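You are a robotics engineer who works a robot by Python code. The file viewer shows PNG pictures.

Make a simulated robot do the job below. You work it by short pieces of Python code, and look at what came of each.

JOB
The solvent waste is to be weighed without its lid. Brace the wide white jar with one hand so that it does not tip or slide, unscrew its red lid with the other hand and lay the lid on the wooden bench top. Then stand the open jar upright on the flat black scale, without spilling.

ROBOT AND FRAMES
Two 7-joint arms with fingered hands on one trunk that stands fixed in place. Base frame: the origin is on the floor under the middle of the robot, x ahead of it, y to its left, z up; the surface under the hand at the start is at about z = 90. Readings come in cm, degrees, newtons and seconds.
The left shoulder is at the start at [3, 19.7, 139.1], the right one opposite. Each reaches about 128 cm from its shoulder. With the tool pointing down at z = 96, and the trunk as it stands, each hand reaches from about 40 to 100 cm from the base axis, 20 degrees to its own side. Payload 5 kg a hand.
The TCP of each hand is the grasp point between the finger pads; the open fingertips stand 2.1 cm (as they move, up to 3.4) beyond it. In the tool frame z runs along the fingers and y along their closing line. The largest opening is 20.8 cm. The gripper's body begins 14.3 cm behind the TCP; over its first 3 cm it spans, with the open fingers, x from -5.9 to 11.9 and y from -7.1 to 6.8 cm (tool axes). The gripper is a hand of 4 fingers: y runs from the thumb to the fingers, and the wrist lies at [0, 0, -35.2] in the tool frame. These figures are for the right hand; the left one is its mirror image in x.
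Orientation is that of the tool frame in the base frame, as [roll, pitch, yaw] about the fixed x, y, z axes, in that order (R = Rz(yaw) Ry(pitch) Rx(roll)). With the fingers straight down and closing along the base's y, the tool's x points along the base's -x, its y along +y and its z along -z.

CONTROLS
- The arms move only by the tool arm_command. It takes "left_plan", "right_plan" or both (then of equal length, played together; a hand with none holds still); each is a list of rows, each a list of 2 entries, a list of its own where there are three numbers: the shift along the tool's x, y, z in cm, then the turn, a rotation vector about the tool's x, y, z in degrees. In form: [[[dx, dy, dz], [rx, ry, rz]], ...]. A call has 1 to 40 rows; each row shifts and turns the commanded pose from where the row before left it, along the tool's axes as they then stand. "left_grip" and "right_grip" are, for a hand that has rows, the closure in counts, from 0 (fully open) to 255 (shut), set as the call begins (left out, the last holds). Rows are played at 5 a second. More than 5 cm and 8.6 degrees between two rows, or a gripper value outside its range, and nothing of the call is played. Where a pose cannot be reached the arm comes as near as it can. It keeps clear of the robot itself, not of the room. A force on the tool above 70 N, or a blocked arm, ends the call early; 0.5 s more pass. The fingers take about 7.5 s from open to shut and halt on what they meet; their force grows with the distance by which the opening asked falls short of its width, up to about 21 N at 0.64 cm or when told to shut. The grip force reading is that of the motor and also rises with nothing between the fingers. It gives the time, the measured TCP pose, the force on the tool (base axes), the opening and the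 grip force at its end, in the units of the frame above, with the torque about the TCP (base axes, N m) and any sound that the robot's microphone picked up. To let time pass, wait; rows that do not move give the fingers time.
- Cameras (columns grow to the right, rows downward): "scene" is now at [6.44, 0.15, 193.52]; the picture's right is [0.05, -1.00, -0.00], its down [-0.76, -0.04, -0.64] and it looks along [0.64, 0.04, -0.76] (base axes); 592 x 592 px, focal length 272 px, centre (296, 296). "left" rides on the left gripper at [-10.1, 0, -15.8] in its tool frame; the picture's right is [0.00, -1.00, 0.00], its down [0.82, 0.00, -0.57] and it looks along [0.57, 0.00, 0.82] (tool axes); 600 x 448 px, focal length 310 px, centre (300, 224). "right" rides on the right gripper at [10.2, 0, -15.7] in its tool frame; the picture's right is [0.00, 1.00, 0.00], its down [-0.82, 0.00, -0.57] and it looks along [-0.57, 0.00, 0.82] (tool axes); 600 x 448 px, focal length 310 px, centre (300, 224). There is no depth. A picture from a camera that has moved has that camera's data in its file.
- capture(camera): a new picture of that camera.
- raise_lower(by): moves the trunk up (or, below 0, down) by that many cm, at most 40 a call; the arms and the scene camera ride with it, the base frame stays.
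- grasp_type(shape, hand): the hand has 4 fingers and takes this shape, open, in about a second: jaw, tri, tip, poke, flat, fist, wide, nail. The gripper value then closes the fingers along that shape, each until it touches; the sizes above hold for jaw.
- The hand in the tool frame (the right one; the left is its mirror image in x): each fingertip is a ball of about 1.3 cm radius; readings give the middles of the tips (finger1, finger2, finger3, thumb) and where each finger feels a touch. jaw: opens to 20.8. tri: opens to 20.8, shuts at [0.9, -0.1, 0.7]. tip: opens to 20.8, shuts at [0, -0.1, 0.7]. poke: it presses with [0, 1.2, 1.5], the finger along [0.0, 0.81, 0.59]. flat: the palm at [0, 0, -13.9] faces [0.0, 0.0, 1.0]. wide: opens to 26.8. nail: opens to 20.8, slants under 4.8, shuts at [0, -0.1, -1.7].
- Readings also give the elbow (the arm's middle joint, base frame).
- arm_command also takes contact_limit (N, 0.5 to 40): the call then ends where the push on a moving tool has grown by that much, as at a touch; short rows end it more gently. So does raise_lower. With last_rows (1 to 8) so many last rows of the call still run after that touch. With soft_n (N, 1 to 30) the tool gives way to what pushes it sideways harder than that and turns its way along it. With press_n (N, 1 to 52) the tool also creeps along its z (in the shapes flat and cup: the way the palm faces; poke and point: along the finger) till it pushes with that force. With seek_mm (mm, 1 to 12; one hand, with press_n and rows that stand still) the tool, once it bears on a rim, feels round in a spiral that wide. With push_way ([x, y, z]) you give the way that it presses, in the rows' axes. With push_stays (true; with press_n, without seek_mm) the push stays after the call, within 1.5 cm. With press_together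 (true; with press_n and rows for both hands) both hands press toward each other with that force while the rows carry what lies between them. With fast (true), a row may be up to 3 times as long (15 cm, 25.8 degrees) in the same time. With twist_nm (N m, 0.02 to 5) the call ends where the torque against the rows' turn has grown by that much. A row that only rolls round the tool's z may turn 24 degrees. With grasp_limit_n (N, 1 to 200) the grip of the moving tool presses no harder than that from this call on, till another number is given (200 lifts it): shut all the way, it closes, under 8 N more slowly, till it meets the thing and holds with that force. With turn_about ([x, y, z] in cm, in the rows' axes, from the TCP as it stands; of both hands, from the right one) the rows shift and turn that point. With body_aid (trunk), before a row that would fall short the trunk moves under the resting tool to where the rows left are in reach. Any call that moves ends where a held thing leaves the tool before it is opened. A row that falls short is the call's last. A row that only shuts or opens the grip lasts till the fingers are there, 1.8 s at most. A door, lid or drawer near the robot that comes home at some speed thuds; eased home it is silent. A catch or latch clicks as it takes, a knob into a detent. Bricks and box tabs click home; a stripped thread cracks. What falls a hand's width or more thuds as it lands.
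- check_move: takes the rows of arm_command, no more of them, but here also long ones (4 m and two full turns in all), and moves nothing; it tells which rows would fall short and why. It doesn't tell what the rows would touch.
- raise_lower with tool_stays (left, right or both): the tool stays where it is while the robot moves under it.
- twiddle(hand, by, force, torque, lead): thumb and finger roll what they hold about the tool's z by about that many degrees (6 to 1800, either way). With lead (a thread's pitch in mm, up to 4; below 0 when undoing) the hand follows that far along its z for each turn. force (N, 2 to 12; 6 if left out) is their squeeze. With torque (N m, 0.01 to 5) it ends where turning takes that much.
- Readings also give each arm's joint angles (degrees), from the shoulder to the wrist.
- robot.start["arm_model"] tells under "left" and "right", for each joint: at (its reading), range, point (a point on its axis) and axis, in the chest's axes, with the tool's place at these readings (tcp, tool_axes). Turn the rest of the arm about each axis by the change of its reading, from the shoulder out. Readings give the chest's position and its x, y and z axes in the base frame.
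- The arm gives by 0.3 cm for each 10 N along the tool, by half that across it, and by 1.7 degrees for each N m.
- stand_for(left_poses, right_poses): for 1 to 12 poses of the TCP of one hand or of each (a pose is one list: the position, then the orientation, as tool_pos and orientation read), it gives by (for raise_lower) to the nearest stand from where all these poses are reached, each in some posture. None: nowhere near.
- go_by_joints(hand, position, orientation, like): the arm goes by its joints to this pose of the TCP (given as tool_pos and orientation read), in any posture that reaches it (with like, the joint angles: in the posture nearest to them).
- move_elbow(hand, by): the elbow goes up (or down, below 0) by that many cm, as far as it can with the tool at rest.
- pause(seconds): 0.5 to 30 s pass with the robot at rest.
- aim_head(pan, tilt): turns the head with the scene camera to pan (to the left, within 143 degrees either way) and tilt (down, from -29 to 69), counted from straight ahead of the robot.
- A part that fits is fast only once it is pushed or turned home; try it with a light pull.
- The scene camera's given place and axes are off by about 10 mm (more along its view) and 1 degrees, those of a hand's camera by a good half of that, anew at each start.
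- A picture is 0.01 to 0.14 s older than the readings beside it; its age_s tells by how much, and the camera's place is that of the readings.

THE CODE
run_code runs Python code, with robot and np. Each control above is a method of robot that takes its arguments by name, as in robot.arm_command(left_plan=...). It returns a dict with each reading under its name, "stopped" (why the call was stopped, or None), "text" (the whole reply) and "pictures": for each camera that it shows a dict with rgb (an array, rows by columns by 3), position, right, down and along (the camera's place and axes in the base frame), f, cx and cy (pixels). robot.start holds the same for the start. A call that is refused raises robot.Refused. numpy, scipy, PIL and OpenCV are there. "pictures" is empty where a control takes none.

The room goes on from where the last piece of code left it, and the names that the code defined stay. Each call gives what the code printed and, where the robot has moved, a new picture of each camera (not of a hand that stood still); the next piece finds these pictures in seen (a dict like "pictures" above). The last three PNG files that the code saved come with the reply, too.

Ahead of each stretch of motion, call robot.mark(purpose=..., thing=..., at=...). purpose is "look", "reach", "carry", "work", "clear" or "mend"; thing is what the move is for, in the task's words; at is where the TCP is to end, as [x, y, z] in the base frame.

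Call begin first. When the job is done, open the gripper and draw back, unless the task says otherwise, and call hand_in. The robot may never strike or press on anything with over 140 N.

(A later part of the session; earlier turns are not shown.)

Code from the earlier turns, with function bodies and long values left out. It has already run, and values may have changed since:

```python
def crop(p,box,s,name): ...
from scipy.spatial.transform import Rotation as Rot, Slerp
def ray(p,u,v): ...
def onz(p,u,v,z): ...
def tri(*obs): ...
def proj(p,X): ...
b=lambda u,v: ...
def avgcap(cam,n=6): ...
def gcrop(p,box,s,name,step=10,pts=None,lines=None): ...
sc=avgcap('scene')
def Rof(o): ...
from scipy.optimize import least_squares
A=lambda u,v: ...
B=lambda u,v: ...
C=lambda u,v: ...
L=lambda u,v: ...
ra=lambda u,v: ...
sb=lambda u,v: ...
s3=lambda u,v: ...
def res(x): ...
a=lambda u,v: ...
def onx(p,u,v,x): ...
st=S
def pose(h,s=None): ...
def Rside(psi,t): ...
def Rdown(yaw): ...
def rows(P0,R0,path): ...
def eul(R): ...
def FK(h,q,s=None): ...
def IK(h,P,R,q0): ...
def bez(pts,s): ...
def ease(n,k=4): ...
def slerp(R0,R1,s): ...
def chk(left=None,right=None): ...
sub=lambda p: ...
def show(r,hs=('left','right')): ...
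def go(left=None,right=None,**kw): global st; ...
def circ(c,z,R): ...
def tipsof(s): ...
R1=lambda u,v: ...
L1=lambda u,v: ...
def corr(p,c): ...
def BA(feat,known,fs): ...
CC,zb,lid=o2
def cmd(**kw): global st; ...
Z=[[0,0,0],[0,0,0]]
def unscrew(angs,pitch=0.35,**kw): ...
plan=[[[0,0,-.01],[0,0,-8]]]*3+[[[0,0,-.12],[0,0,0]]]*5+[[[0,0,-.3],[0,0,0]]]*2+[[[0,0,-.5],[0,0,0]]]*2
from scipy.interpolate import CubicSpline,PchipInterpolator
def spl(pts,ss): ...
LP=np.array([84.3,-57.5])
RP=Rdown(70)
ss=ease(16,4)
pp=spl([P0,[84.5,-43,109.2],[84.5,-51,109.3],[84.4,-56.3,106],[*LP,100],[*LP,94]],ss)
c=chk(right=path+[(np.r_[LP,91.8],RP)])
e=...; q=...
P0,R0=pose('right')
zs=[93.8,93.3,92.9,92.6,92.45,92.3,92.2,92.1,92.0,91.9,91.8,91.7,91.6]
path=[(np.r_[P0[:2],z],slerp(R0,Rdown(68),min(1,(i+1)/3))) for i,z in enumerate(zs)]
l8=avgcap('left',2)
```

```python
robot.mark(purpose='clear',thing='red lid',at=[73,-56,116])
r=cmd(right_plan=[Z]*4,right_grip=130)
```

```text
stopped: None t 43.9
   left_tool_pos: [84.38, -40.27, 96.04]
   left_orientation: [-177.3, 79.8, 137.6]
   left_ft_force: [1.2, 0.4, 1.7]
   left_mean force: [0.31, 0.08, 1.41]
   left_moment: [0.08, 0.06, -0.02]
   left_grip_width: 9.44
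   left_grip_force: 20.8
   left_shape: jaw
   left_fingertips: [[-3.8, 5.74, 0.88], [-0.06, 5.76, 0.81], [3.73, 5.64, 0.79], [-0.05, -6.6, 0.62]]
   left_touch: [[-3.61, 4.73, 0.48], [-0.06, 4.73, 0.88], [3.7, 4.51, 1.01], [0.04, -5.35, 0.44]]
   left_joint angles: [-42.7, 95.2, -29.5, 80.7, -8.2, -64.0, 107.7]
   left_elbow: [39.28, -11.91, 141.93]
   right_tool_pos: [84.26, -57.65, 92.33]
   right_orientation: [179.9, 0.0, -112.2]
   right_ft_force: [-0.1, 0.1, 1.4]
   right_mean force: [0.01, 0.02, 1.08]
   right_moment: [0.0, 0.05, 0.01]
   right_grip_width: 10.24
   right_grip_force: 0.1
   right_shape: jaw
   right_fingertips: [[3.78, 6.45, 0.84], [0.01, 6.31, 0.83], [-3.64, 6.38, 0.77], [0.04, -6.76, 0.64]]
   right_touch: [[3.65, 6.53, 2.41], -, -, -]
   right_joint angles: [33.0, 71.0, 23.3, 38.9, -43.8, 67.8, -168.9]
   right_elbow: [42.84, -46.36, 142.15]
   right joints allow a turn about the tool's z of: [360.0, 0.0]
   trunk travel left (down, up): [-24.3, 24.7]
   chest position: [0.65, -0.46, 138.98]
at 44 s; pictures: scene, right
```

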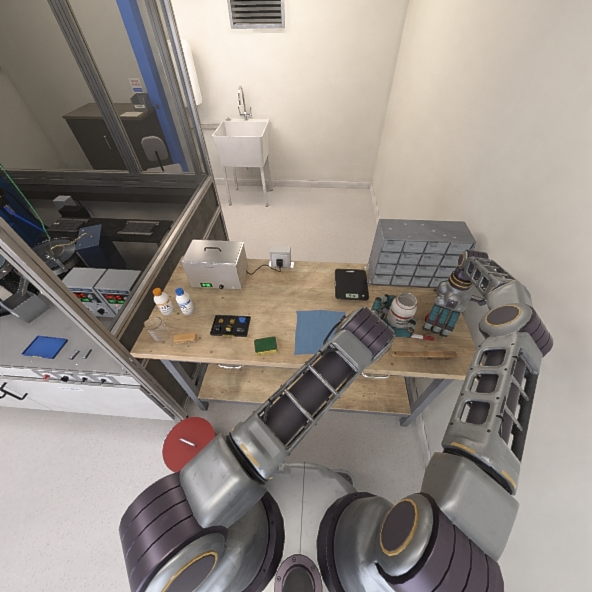

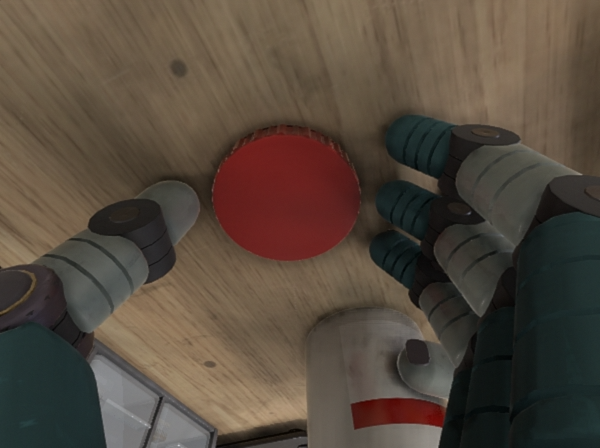

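```python
P0,R0=pose('right');ss=ease(11,3)
pp=spl([P0,P0+[0,0,7],[81,-57.3,109],[73,-56,116]],ss)
path=[(p,slerp(R0,Rdown(52),max(0,(s-.2)/.8))) for p,s in zip(pp,ss)]
c=chk(right=path);print(c)
if c=='every row is in reach':
    r=go(right=path)
    r4=avgcap('right',3);r4c=corr(r4,CC['right']);gcrop(r4,(0,0,600,448),2,'a.png',50,lines=[proj(r4c,circ([105.5,-19.8],91.9,5))])
    s4=avgcap('scene',4);s4c=corr(s4,CC['scene']);gcrop(s4,(320,250,460,350),8,'b.png',10,lines=[proj(s4c,circ([105.5,-19.8],91.9,5))])
    scc=corr(sc,CC['scene']);s3=lambda u,v:(scc,325+u/16,258+v/16)
    for n,q in dict(a=(163,175),b=(650,197),c=(712,675),d=(178,660),disp=(440,568),logo=(405,215),cab=(748,432)).items(): print(n,onz(*s3(*q),91.9 if n!='cab' else 90))
```

```text
every row is in reach
stopped: None t 46.6
   left_tool_pos: [84.38, -40.28, 96.04]
   left_orientation: [-177.2, 79.8, 137.7]
   left_ft_force: [-0.2, 0.3, 1.2]
   left_moment: [0.08, 0.09, 0.01]
   left_grip_width: 9.44
   left_grip_force: 21.0
   left_shape: jaw
   left_fingertips: [[-3.8, 5.74, 0.88], [-0.06, 5.76, 0.81], [3.73, 5.64, 0.79], [-0.05, -6.6, 0.62]]
   left_touch: [[-3.68, 4.7, 0.5], [0.03, 4.7, 0.86], [3.69, 4.54, 0.87], [-0.03, -5.39, 0.45]]
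   left_joint angles: [-42.6, 95.1, -29.5, 80.6, -8.2, -63.9, 107.7]
   left_elbow: [39.32, -11.74, 141.8]
   right_tool_pos: [72.95, -55.84, 116.01]
   right_orientation: [-179.3, 0.0, -127.9]
   right_ft_force: [-0.9, 0.3, -0.2]
   right_moment: [0.05, 0.01, 0.04]
   right_grip_width: 10.23
   right_grip_force: 0.0
   right_shape: jaw
   right_fingertips: [[3.78, 6.45, 0.84], [0.02, 6.43, 0.82], [-3.64, 6.38, 0.77], [0.04, -6.76, 0.64]]
   right_joint angles: [37.3, 38.5, 24.5, 74.2, -37.8, 66.7, -146.5]
   right_elbow: [30.07, -49.11, 165.72]
   right joints allow a turn about the tool's z of: [360.0, -30.0]
   trunk travel left (down, up): [-24.3, 24.7]
   chest position: [0.64, -0.46, 138.87]
a [115.32 -11.58  91.9 ]
b [115.27 -27.92  91.9 ]
c [ 94.09 -27.95  91.9 ]
d [ 93.62 -11.69  91.9 ]
disp [ 97.96 -19.92  91.9 ]
logo [113.87 -19.65  91.9 ]
cab [106.32 -30.64  90.  ]
at 47 s; pictures: scene, right, a.png, b.png
```

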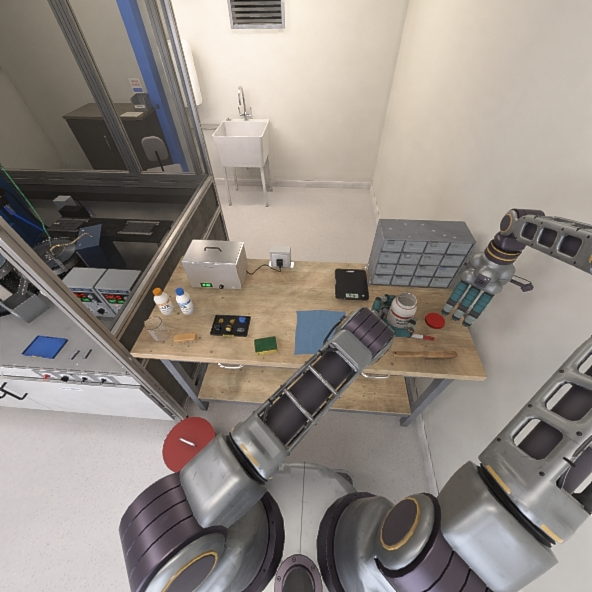

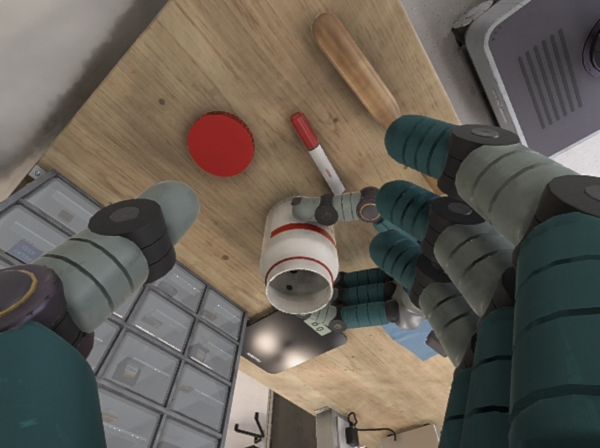

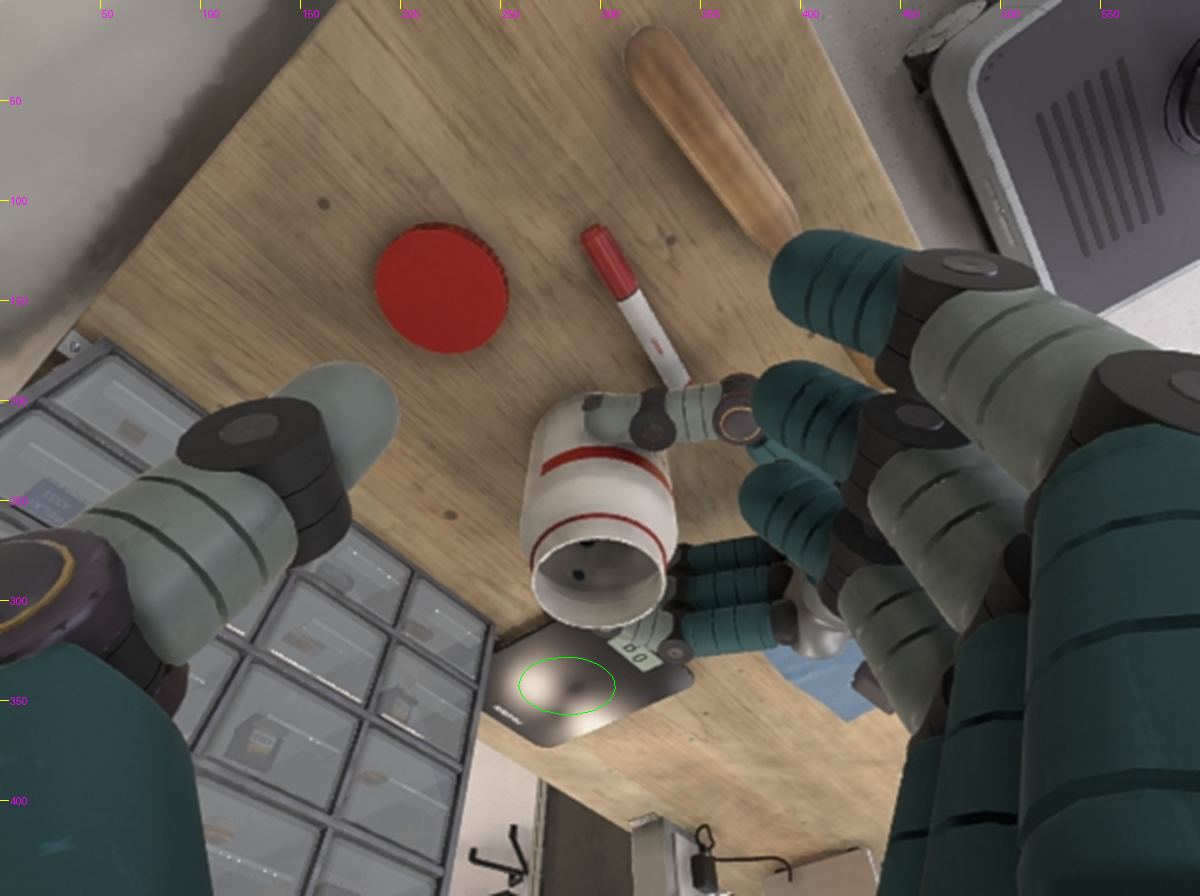

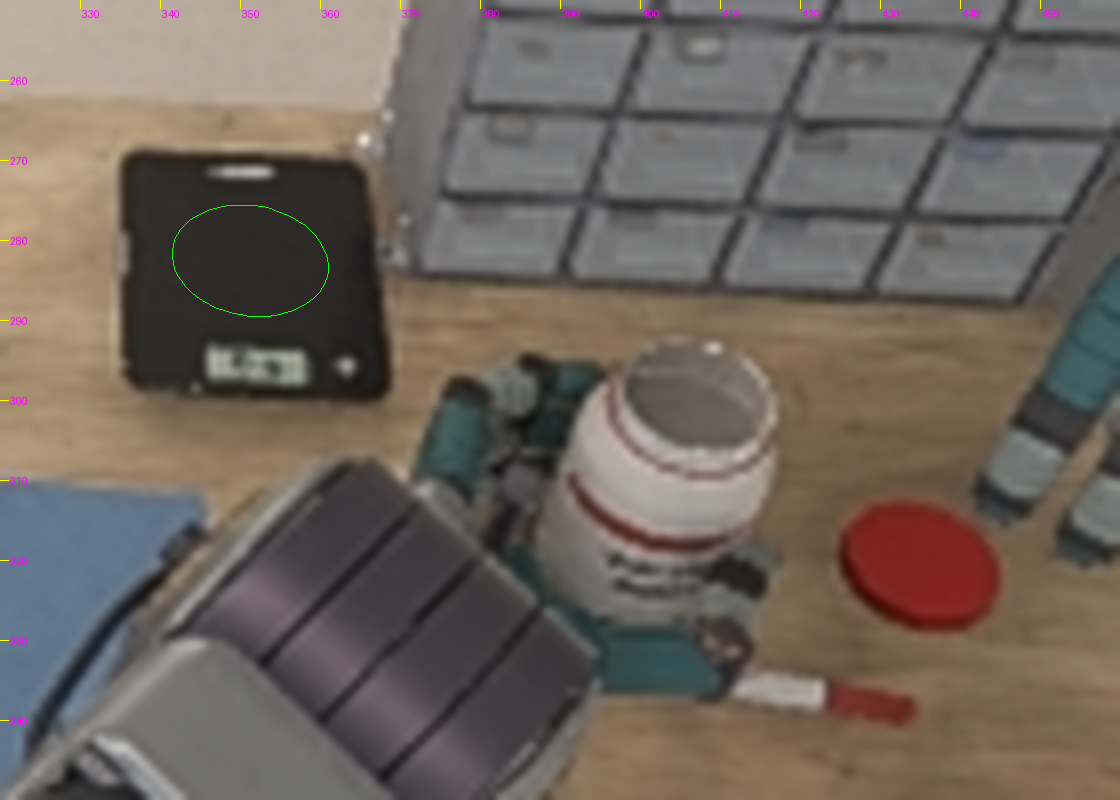

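```python
SCc=np.array([105.3,-19.8])
P0,R0=pose('left');Pg,Rg=P0.copy(),R0.copy()
off=np.r_[P0[:2]-[84.52,-40.85],0]
Rz=lambda a:Rot.from_euler('z',a,degrees=True).as_matrix()
DY=10;PS=np.r_[SCc,97.9]+Rz(DY)@off
robot.mark(purpose='carry',thing='open jar to the flat black scale',at=PS.round(1).tolist())
r=go([(P0+[0,0,4.5*s],R0) for s in ease(7,4)])
```

```text
stopped: None t 48.3
   left_tool_pos: [84.4, -40.21, 100.48]
   left_orientation: [-177.3, 80.0, 137.5]
   left_ft_force: [0.0, -0.4, -1.7]
   left_moment: [0.01, 0.01, 0.03]
   left_grip_width: 9.4
   left_grip_force: 20.6
   left_shape: jaw
   left_fingertips: [[-3.72, 5.59, 0.64], [-0.06, 5.76, 0.81], [3.73, 5.64, 0.79], [-0.05, -6.6, 0.62]]
   left_touch: [[-3.62, 4.73, 0.28], [-0.02, 4.76, 0.89], [3.66, 4.67, 0.92], [0.0, -5.23, 0.45]]
   left_joint angles: [-44.4, 90.5, -29.9, 85.0, -9.2, -63.5, 108.3]
   left_elbow: [38.84, -11.77, 145.76]
   right_tool_pos: [72.85, -55.82, 115.97]
   right_orientation: [-179.5, -0.1, -127.7]
   right_ft_force: [0.3, -0.3, 0.3]
   right_moment: [0.0, 0.04, -0.02]
   right_grip_width: 10.23
   right_grip_force: 0.0
   right_shape: jaw
   right_fingertips: [[3.78, 6.45, 0.84], [0.02, 6.43, 0.82], [-3.64, 6.38, 0.77], [0.04, -6.76, 0.64]]
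   right_joint angles: [37.3, 38.7, 24.5, 73.9, -37.7, 67.2, -146.7]
   right_elbow: [30.02, -49.06, 165.49]
   left joints allow a turn about the tool's z of: [320.0, -180.0]
   trunk travel left (down, up): [-24.3, 24.7]
   chest position: [0.66, -0.49, 138.84]
at 48 s; pictures: scene, left
```

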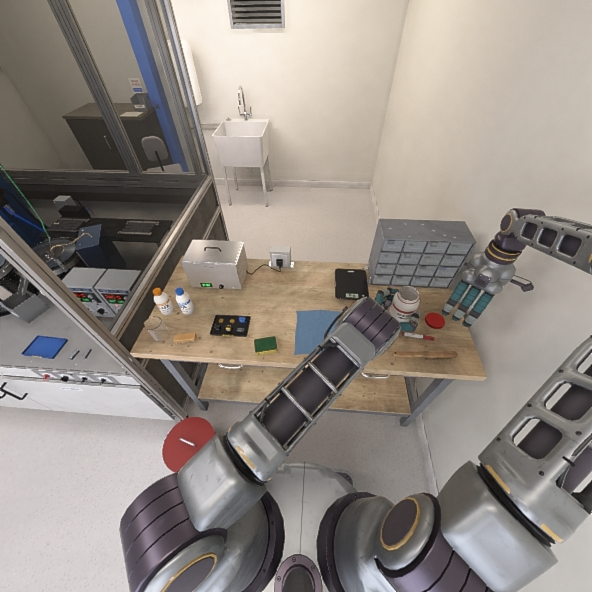

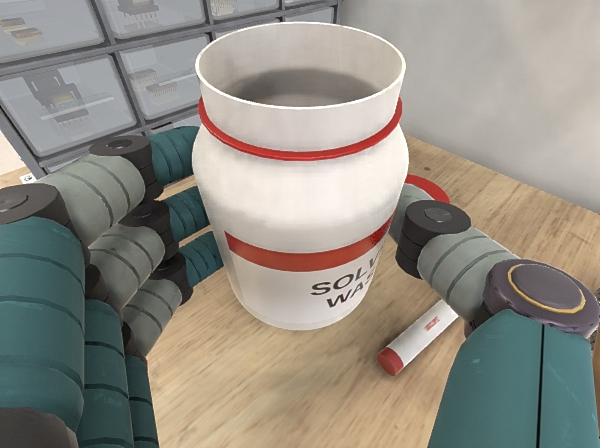

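```python
l9=avgcap('left',3)
def fitrim(p,guess,Rr=None):
    pass
gcrop(l9,(160,0,440,340),4,'a.png',20)
gcrop(l8,(160,0,440,340),4,'b.png',20)
r5=avgcap('right',3);gcrop(r5,(230,170,390,350),6,'c.png',20)
```

```text
at 50 s; pictures: a.png, b.png, c.png
```

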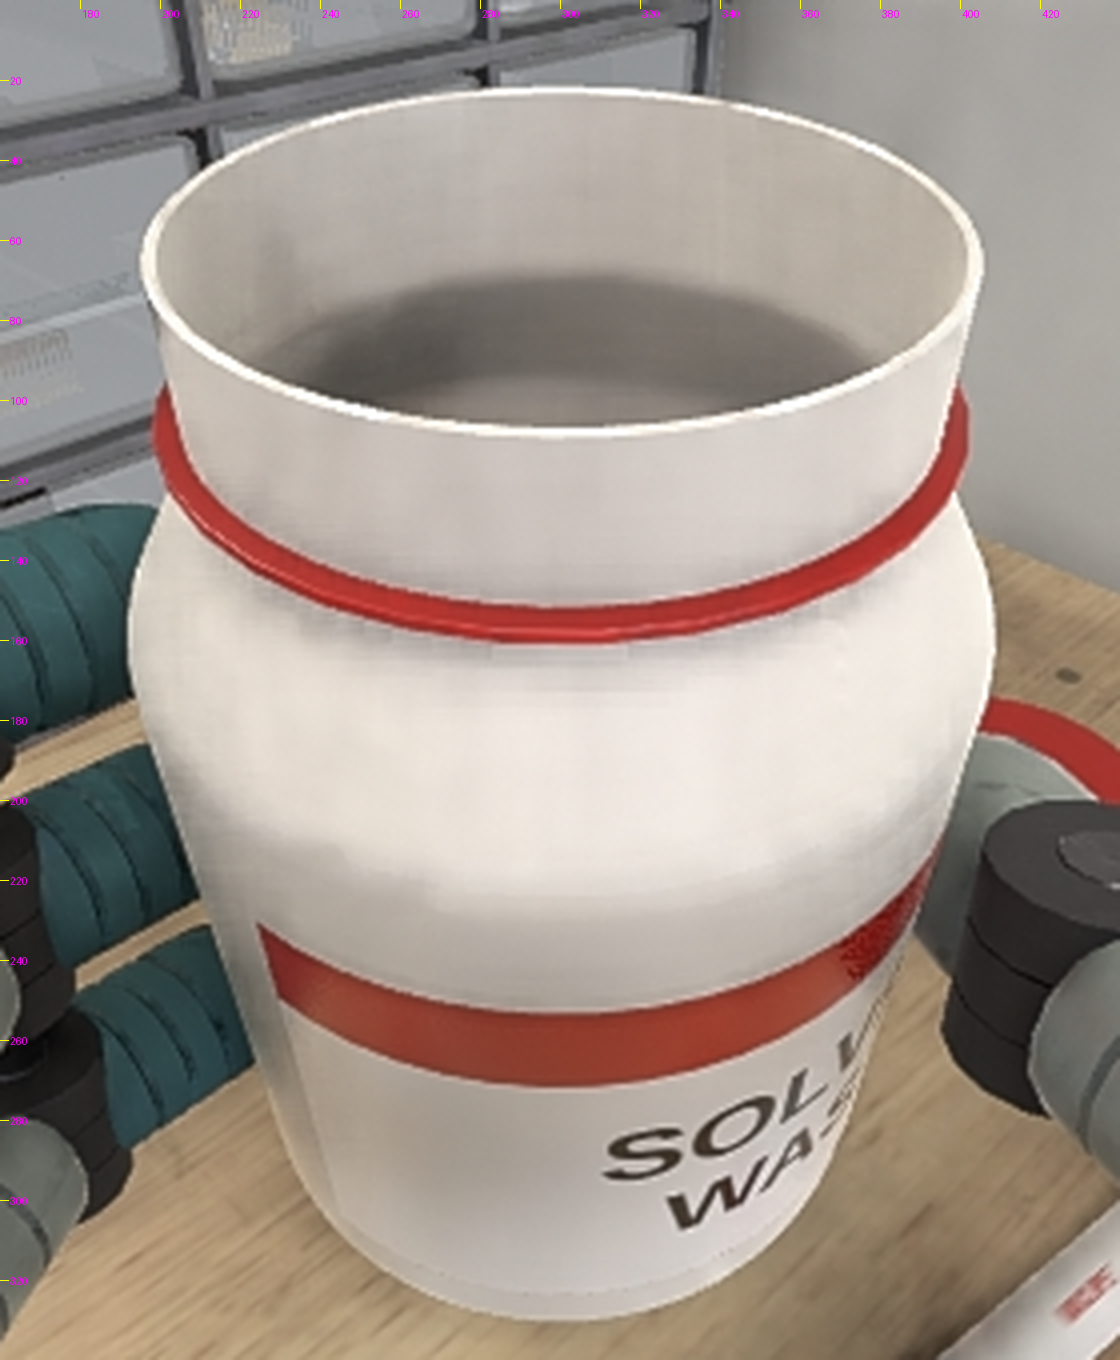

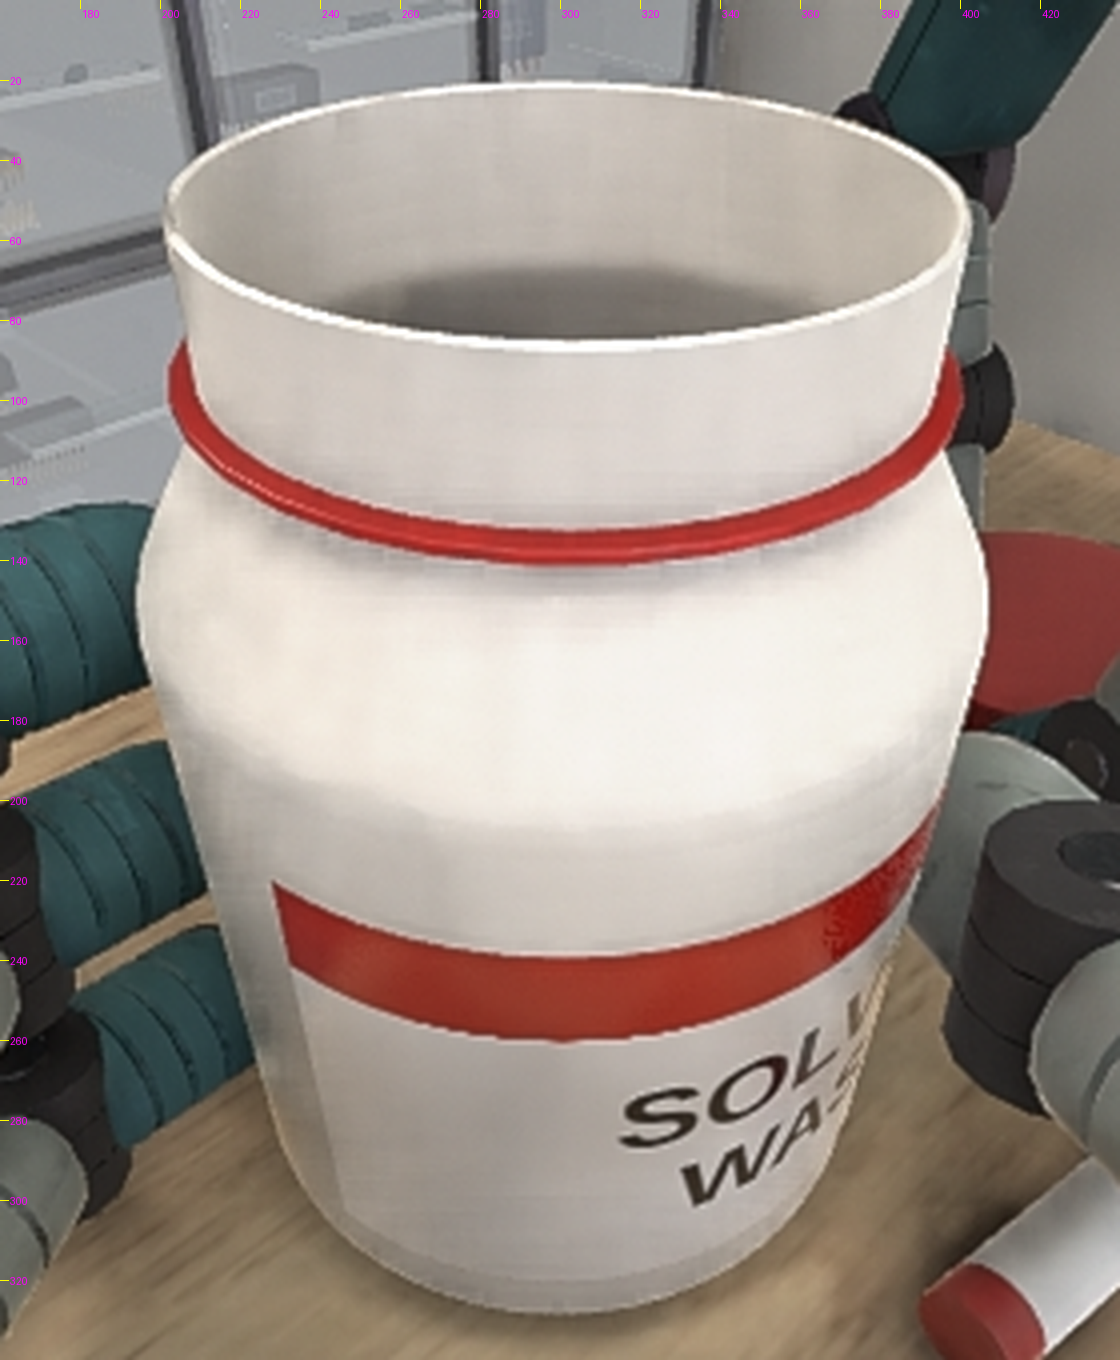

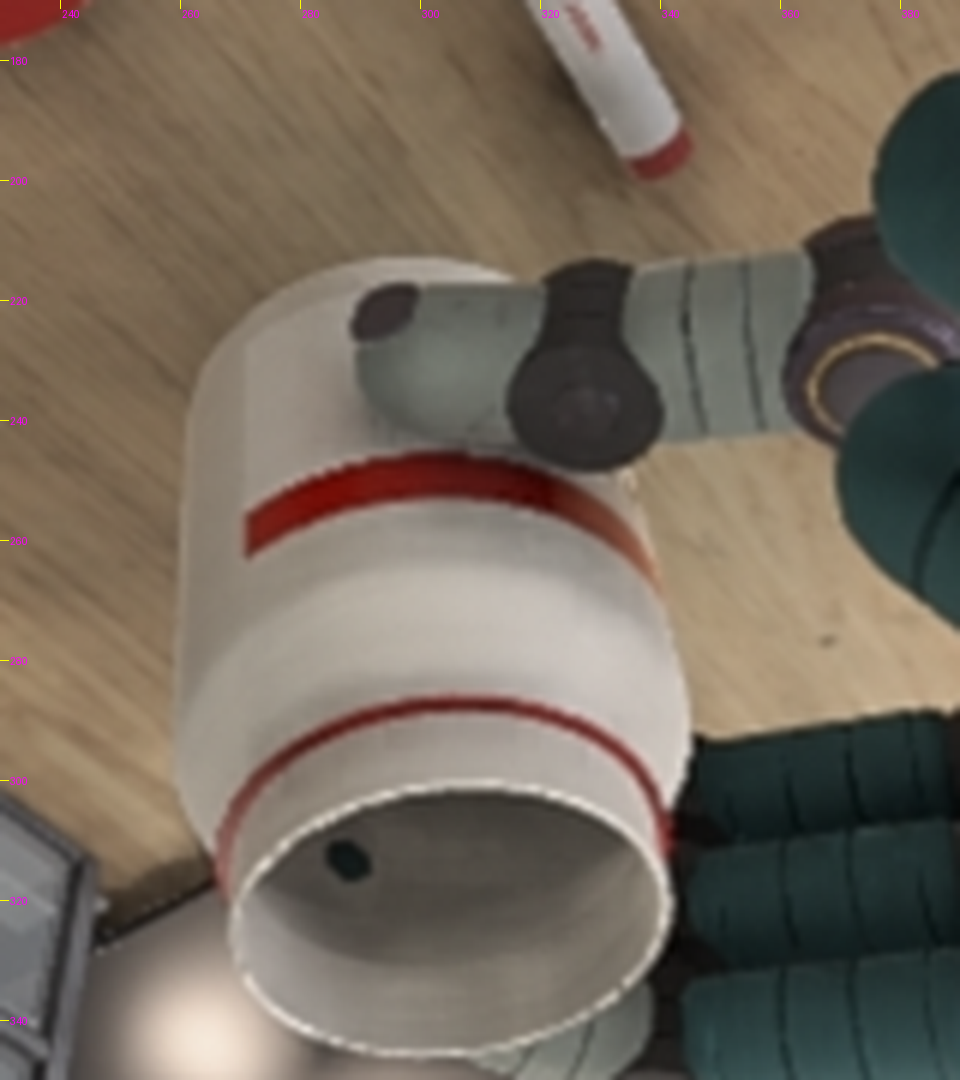

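```python
def jarpose(p,rim,bot,Rr=3.97,H=14.55,Rb=4.95):
    pc=corr(p,CC['left'])
    def f(x):
        n=np.array([x[3],x[4],1.]);n/=np.linalg.norm(n);r=[]
        for pts,c,R,w in((rim,x[:3],Rr,1),(bot,x[:3]-H*n,Rb,.5)):
            for u,v in pts:
                o,d=ray(pc,160+u/4,v/4);X=o+d*((c-o)@n)/(d@n);r.append(w*(np.linalg.norm(X-c)-R))
        return r
    o_,d_=ray(pc,300,55)
    o=least_squares(f,np.r_[o_+14.5*d_,0,0]);n=np.r_[o.x[3:],1];n/=np.linalg.norm(n)
    print('rim',o.x[:3],'tilt xy deg',np.degrees(n[:2]),'res',np.abs(o.fun).max().round(2));return o.x[:3],n
c8,n8=jarpose(l8,[(163,222),(300,115),(560,81),(830,118),(970,222),(900,293),(570,352),(300,312)],[(400,1267),(565,1313),(720,1270)])
c9,n9=jarpose(l9,[(140,262),(300,123),(560,87),(830,128),(984,262),(900,365),(570,438),(300,396)],[(400,1277),(565,1320),(720,1280)])
fw=np.array([1,-1,0])/2**.5
lean=-np.degrees((n9-n8)@fw)+0.6;print('lean toward palm',lean)
lean=float(np.clip(lean,0,6))
P0,R0=pose('left')
R1_=Rz(DY)@Rot.from_rotvec(R0[:,1]*lean,degrees=True).as_matrix()@R0;print('tool z',R1_[:,2],np.degrees(np.arcsin(-R1_[2,2])))
ss=ease(20,6)
path=[(bez([P0,[88,-31,102],[99,-20.5,102],PS+[0,0,2.0]],s),slerp(R0,R1_,s)) for s in ss]
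c=chk(left=path+[(PS-[0,0,.5],R1_)]);print(c)
if c=='every row is in reach' and -R1_[2,2]>-R0[2,2]:
    r=go(path)
    l10=avgcap('left',3);gcrop(l10,(160,0,440,340),4,'a.png',20)
    r5=avgcap('right',3);gcrop(r5,(220,290,400,440),6,'c.png',20)
    s4=avgcap('scene',4);s4c=corr(s4,CC['scene']);gcrop(s4,(300,230,400,320),9,'b.png',10,lines=[proj(s4c,circ(SCc,z,R)) for z,R in((93.9,5),(108.8,4))])
```

```text
rim [ 84.45 -40.62 105.09] tilt xy deg [-0.68  0.56] res 0.05
rim [ 83.92 -39.94 109.34] tilt xy deg [-2.9   2.98] res 0.02
lean toward palm 3.881422180768006
tool z [ 0.79 -0.56 -0.24] 13.870071298745087
every row is in reach
stopped: None t 54.8
   left_tool_pos: [104.97, -19.12, 99.86]
   left_orientation: [-177.7, 76.0, 147.1]
   left_ft_force: [0.8, -0.7, -1.8]
   left_moment: [0.02, 0.0, 0.02]
   left_grip_width: 9.4
   left_grip_force: 21.3
   left_shape: jaw
   left_fingertips: [[-3.72, 5.59, 0.64], [-0.06, 5.76, 0.81], [3.73, 5.64, 0.79], [-0.05, -6.6, 0.62]]
   left_touch: [[-3.54, 4.73, 0.4], [0.0, 4.69, 0.87], [3.66, 4.6, 0.92], [-0.01, -5.3, 0.56]]
   left_joint angles: [-26.7, 90.4, -37.7, 66.8, -21.3, -50.7, 121.0]
   left_elbow: [46.88, 0.24, 141.97]
   right_tool_pos: [72.87, -55.81, 115.96]
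   right_orientation: [-179.5, -0.1, -127.7]
   right_ft_force: [1.1, 1.0, 0.1]
   right_moment: [-0.03, 0.02, 0.01]
   right_grip_width: 10.23
   right_grip_force: 0.1
   right_shape: jaw
   right_fingertips: [[3.78, 6.45, 0.84], [0.02, 6.43, 0.82], [-3.64, 6.38, 0.77], [0.04, -6.76, 0.64]]
   right_joint angles: [37.5, 38.7, 24.5, 74.0, -37.6, 67.1, -146.8]
   right_elbow: [30.34, -48.99, 165.42]
   left joints allow a turn about the tool's z of: [330.0, -230.0]
   trunk travel left (down, up): [-24.3, 24.7]
   chest position: [0.58, -0.32, 138.78]
at 55 s; pictures: scene, left, a.png, c.png, b.png
```

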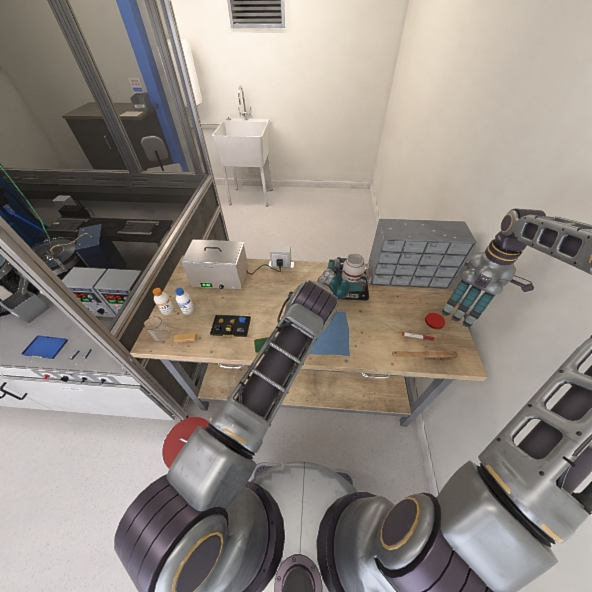

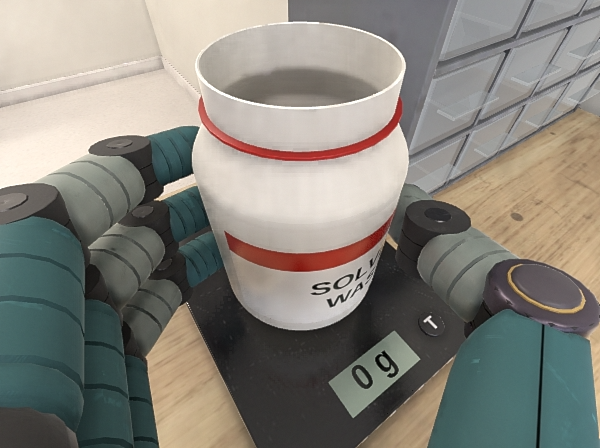

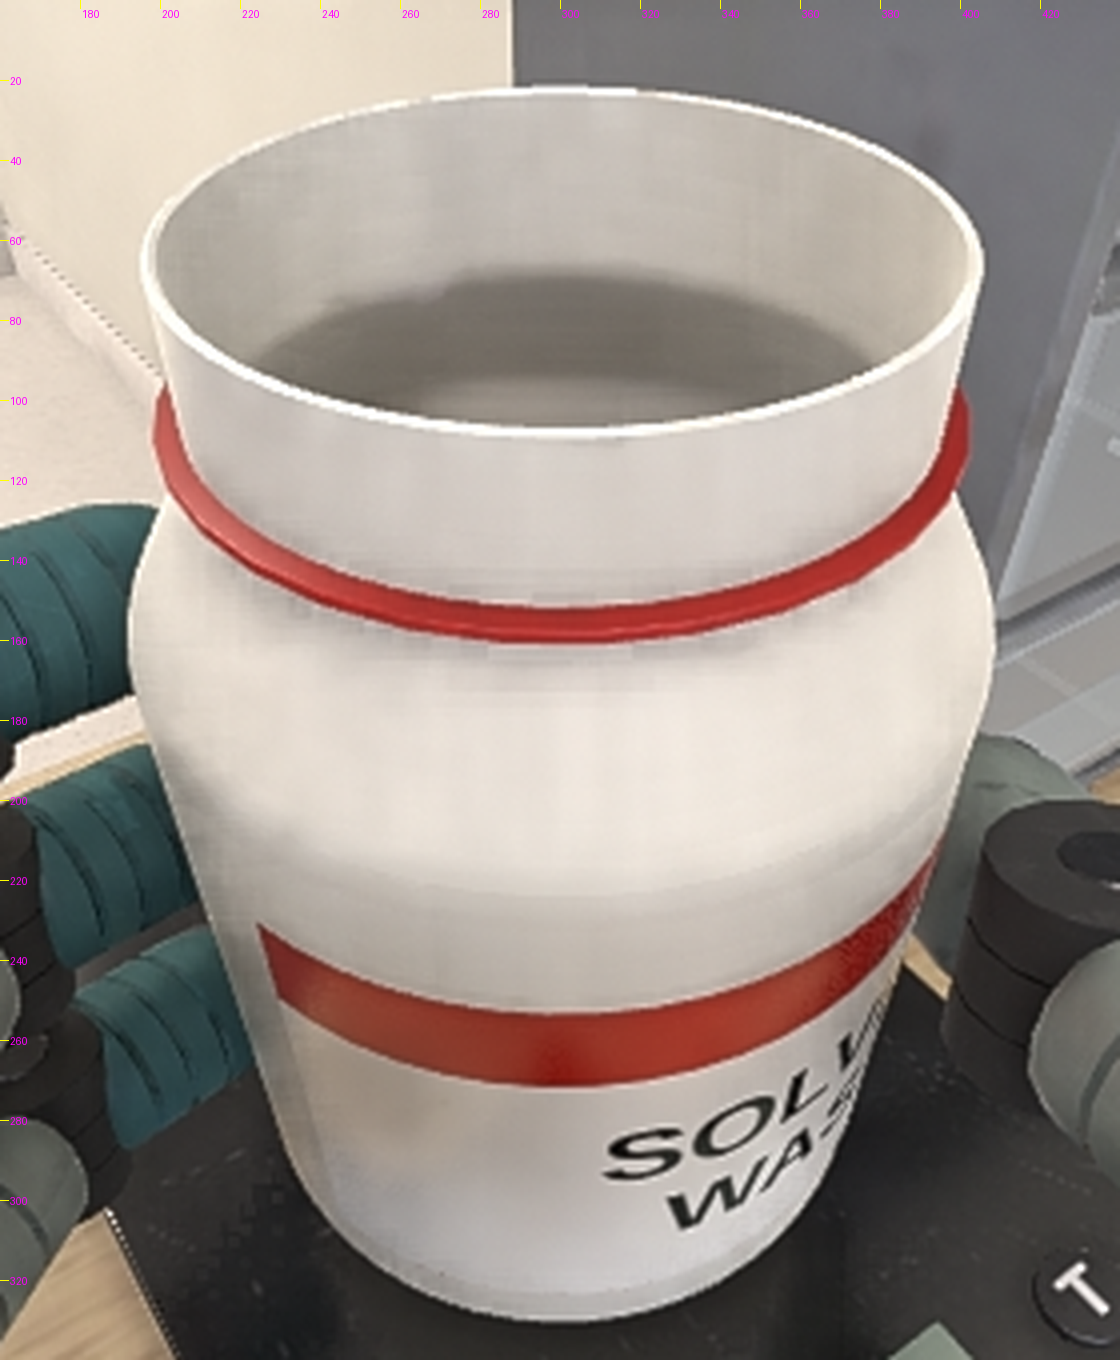

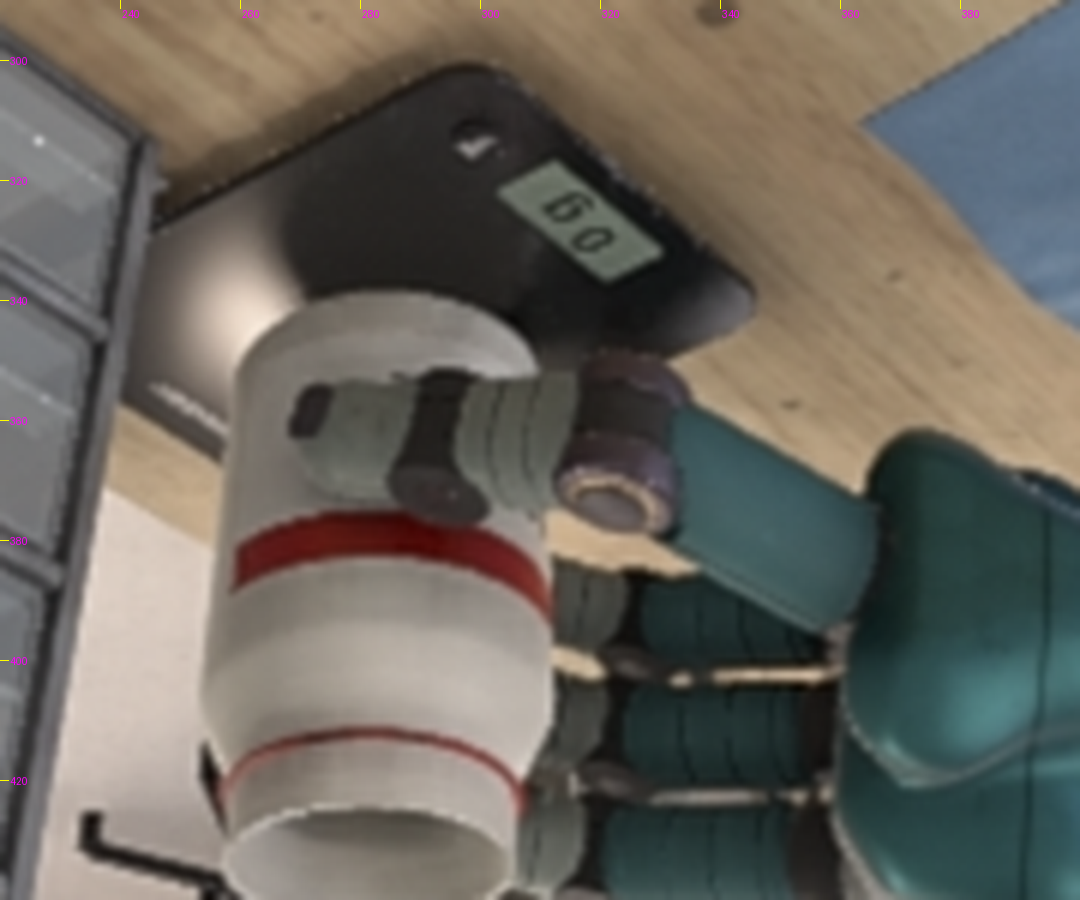

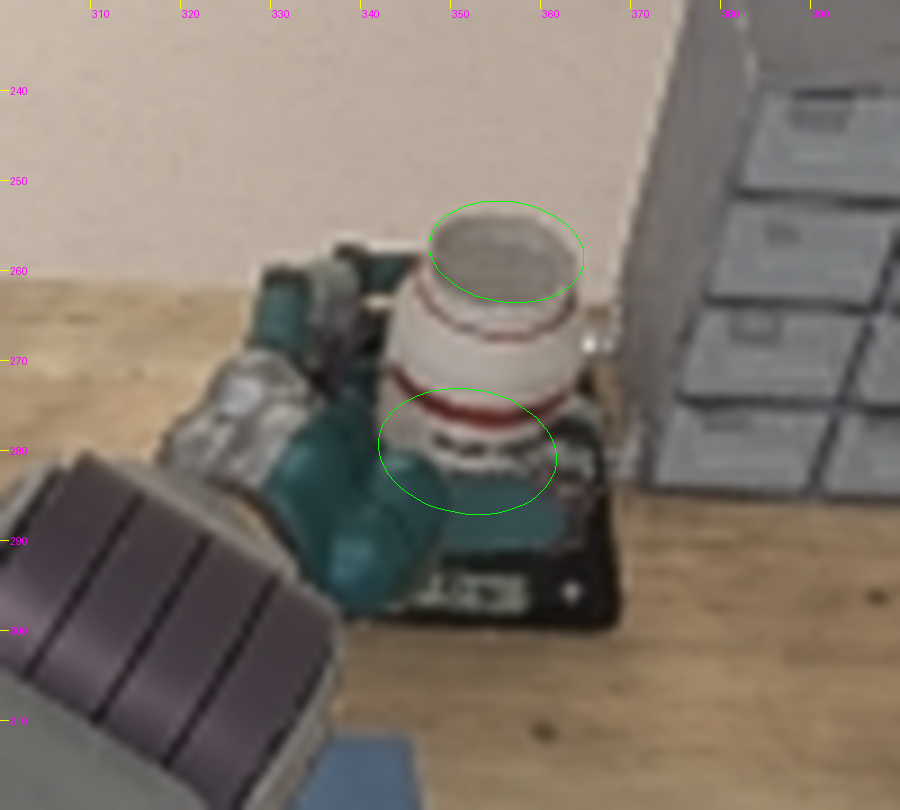

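```python
P0,R0=pose('left')
zs=[99.45,99.0,98.65,98.45,98.3,98.2,98.1,98.0,97.9,97.8,97.7,97.6,97.5,97.4,97.3]
path=[(np.r_[P0[:2]+np.array([.1,-.3])*min(1,(i+1)/3),z],R0) for i,z in enumerate(zs)]
r=go(path,contact_limit=3.5)
```

```text
stopped: stopped in row 14 (left hand): the force on the tool changed by as much as was asked; the commanded pose now lies on the row's line, as far along as the tool got t 58.0
   left_tool_pos: [105.08, -19.54, 97.81]
   left_orientation: [-178.3, 75.9, 146.5]
   left_ft_force: [-0.7, 0.5, -1.0]
   left_moment: [0.07, -0.04, -0.02]
   left_grip_width: 9.4
   left_grip_force: 21.3
   left_shape: jaw
   left_fingertips: [[-3.72, 5.59, 0.64], [-0.06, 5.76, 0.81], [3.73, 5.64, 0.79], [-0.05, -6.6, 0.62]]
   left_touch: [[-3.6, 4.73, 0.24], [0.0, 4.7, 0.87], [3.68, 4.64, 0.94], [0.08, -5.3, 0.51]]
   left_joint angles: [-25.5, 92.5, -36.9, 64.0, -20.8, -49.9, 119.9]
   left_elbow: [46.98, 0.7, 140.19]
   right_tool_pos: [72.86, -55.8, 115.96]
   right_orientation: [-179.5, -0.1, -127.7]
   right_ft_force: [-0.8, -0.2, 0.4]
   right_moment: [0.03, 0.0, 0.0]
   right_grip_width: 10.23
   right_grip_force: 0.0
   right_shape: jaw
   right_fingertips: [[3.78, 6.45, 0.84], [0.02, 6.43, 0.82], [-3.64, 6.38, 0.77], [0.04, -6.76, 0.64]]
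   right_joint angles: [37.4, 38.7, 24.5, 73.9, -37.6, 67.1, -146.8]
   right_elbow: [29.91, -49.17, 165.31]
   left joints allow a turn about the tool's z of: [330.0, -230.0]
   trunk travel left (down, up): [-24.3, 24.7]
   chest position: [0.57, -0.32, 138.77]
   stopped in row 14 (left hand): the force on the tool changed by as much as was asked; the commanded pose now lies on the row's line, as far along as the tool got
at 58 s; pictures: scene, left
```

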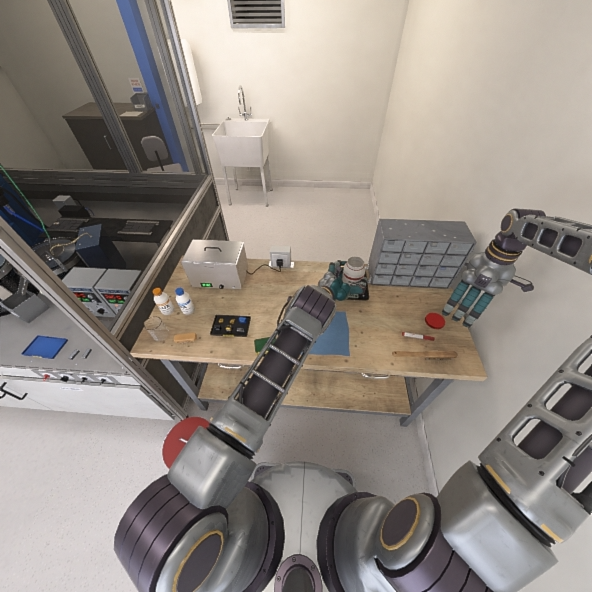

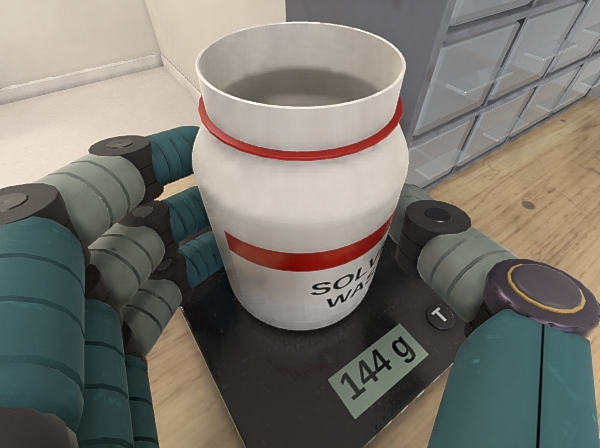

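```python
P0,R0=pose('left');END=P0-19*R0[:,2]+[0,0,4]
robot.mark(purpose='clear',thing='open jar on the scale',at=END.round(1).tolist())
r=cmd(left_plan=[Z]*5,left_grip=90)
```

```text
stopped: None t 60.5
   left_tool_pos: [105.0, -19.38, 97.91]
   left_orientation: [-177.8, 76.0, 147.1]
   left_ft_force: [0.1, -0.3, -0.1]
   left_mean force: [0.07, 0.08, 0.0]
   left_moment: [0.0, -0.01, 0.01]
   left_grip_width: 13.07
   left_grip_force: 0.1
   left_shape: jaw
   left_fingertips: [[-3.64, 8.03, 0.75], [0.04, 8.01, 0.74], [3.73, 7.9, 0.94], [-0.05, -8.25, 0.53]]
   left_joint angles: [-25.5, 92.5, -36.8, 64.1, -20.8, -50.1, 119.9]
   left_elbow: [46.98, 0.7, 140.19]
   right_tool_pos: [72.85, -55.81, 115.97]
   right_orientation: [-179.5, -0.1, -127.7]
   right_ft_force: [0.1, -0.9, -0.1]
   right_mean force: [-0.1, 0.09, -0.2]
   right_moment: [0.01, 0.01, -0.02]
   right_grip_width: 10.23
   right_grip_force: 0.0
   right_shape: jaw
   right_fingertips: [[3.78, 6.45, 0.84], [0.02, 6.43, 0.82], [-3.64, 6.38, 0.77], [0.04, -6.76, 0.64]]
   right_joint angles: [37.4, 38.7, 24.5, 74.0, -37.6, 67.1, -146.8]
   right_elbow: [29.91, -49.17, 165.31]
   left joints allow a turn about the tool's z of: [330.0, -230.0]
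   trunk travel left (down, up): [-24.3, 24.7]
   chest position: [0.56, -0.32, 138.78]
at 61 s; pictures: scene, left
```

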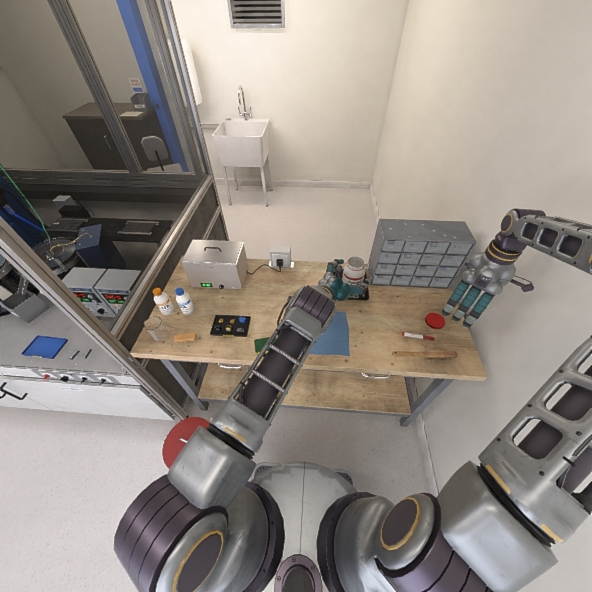

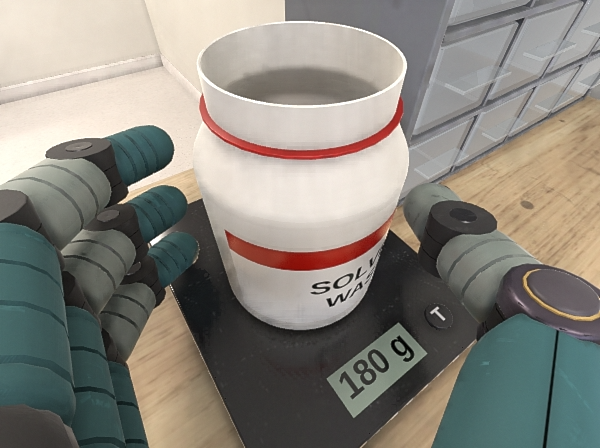

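```python
P0,R0=pose('left');END=P0-22*R0[:,2]+[0,0,5]
path=[(bez([P0,P0-11*R0[:,2]+[0,0,.7],END],s),R0) for s in ease(12,3)]
c=chk(left=path);print(c)
if c=='every row is in reach':
    robot.mark(purpose='clear',thing='open jar on the scale',at=END.round(1).tolist())
    r=go(path,left_grip=0)
    s5=avgcap('scene',4);gcrop(s5,(190,230,500,390),4,'a.png',20);gcrop(sc,(190,230,500,390),4,'b.png',20)
    r6=avgcap('right',3);gcrop(r6,(0,0,600,448),2,'c.png',50)
```

```text
every row is in reach
stopped: None t 63.4
   left_tool_pos: [87.51, -7.38, 108.2]
   left_orientation: [-178.0, 75.8, 147.0]
   left_ft_force: [0.5, 0.2, 0.1]
   left_moment: [-0.01, -0.01, -0.02]
   left_grip_width: 20.78
   left_grip_force: 0.1
   left_shape: jaw
   left_fingertips: [[-3.68, 11.69, 0.91], [0.05, 11.69, 0.92], [3.72, 11.76, 0.83], [-0.02, -11.86, 0.55]]
   left_joint angles: [-33.1, 72.8, -41.2, 108.9, -23.9, -74.2, 113.3]
   left_elbow: [43.7, 1.72, 157.15]
   right_tool_pos: [72.86, -55.8, 115.96]
   right_orientation: [-179.5, -0.1, -127.7]
   right_ft_force: [-0.1, 0.1, -0.1]
   right_moment: [0.01, -0.01, 0.0]
   right_grip_width: 10.23
   right_grip_force: 0.0
   right_shape: jaw
   right_fingertips: [[3.78, 6.45, 0.84], [0.02, 6.43, 0.82], [-3.64, 6.38, 0.77], [0.04, -6.76, 0.64]]
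   right_joint angles: [37.4, 38.8, 24.5, 73.7, -37.6, 67.2, -146.9]
   right_elbow: [30.01, -49.17, 165.25]
   left joints allow a turn about the tool's z of: [340.0, -230.0]
   trunk travel left (down, up): [-24.3, 24.7]
   chest position: [0.69, -0.3, 138.86]
at 63 s; pictures: scene, left, a.png, b.png, c.png
```

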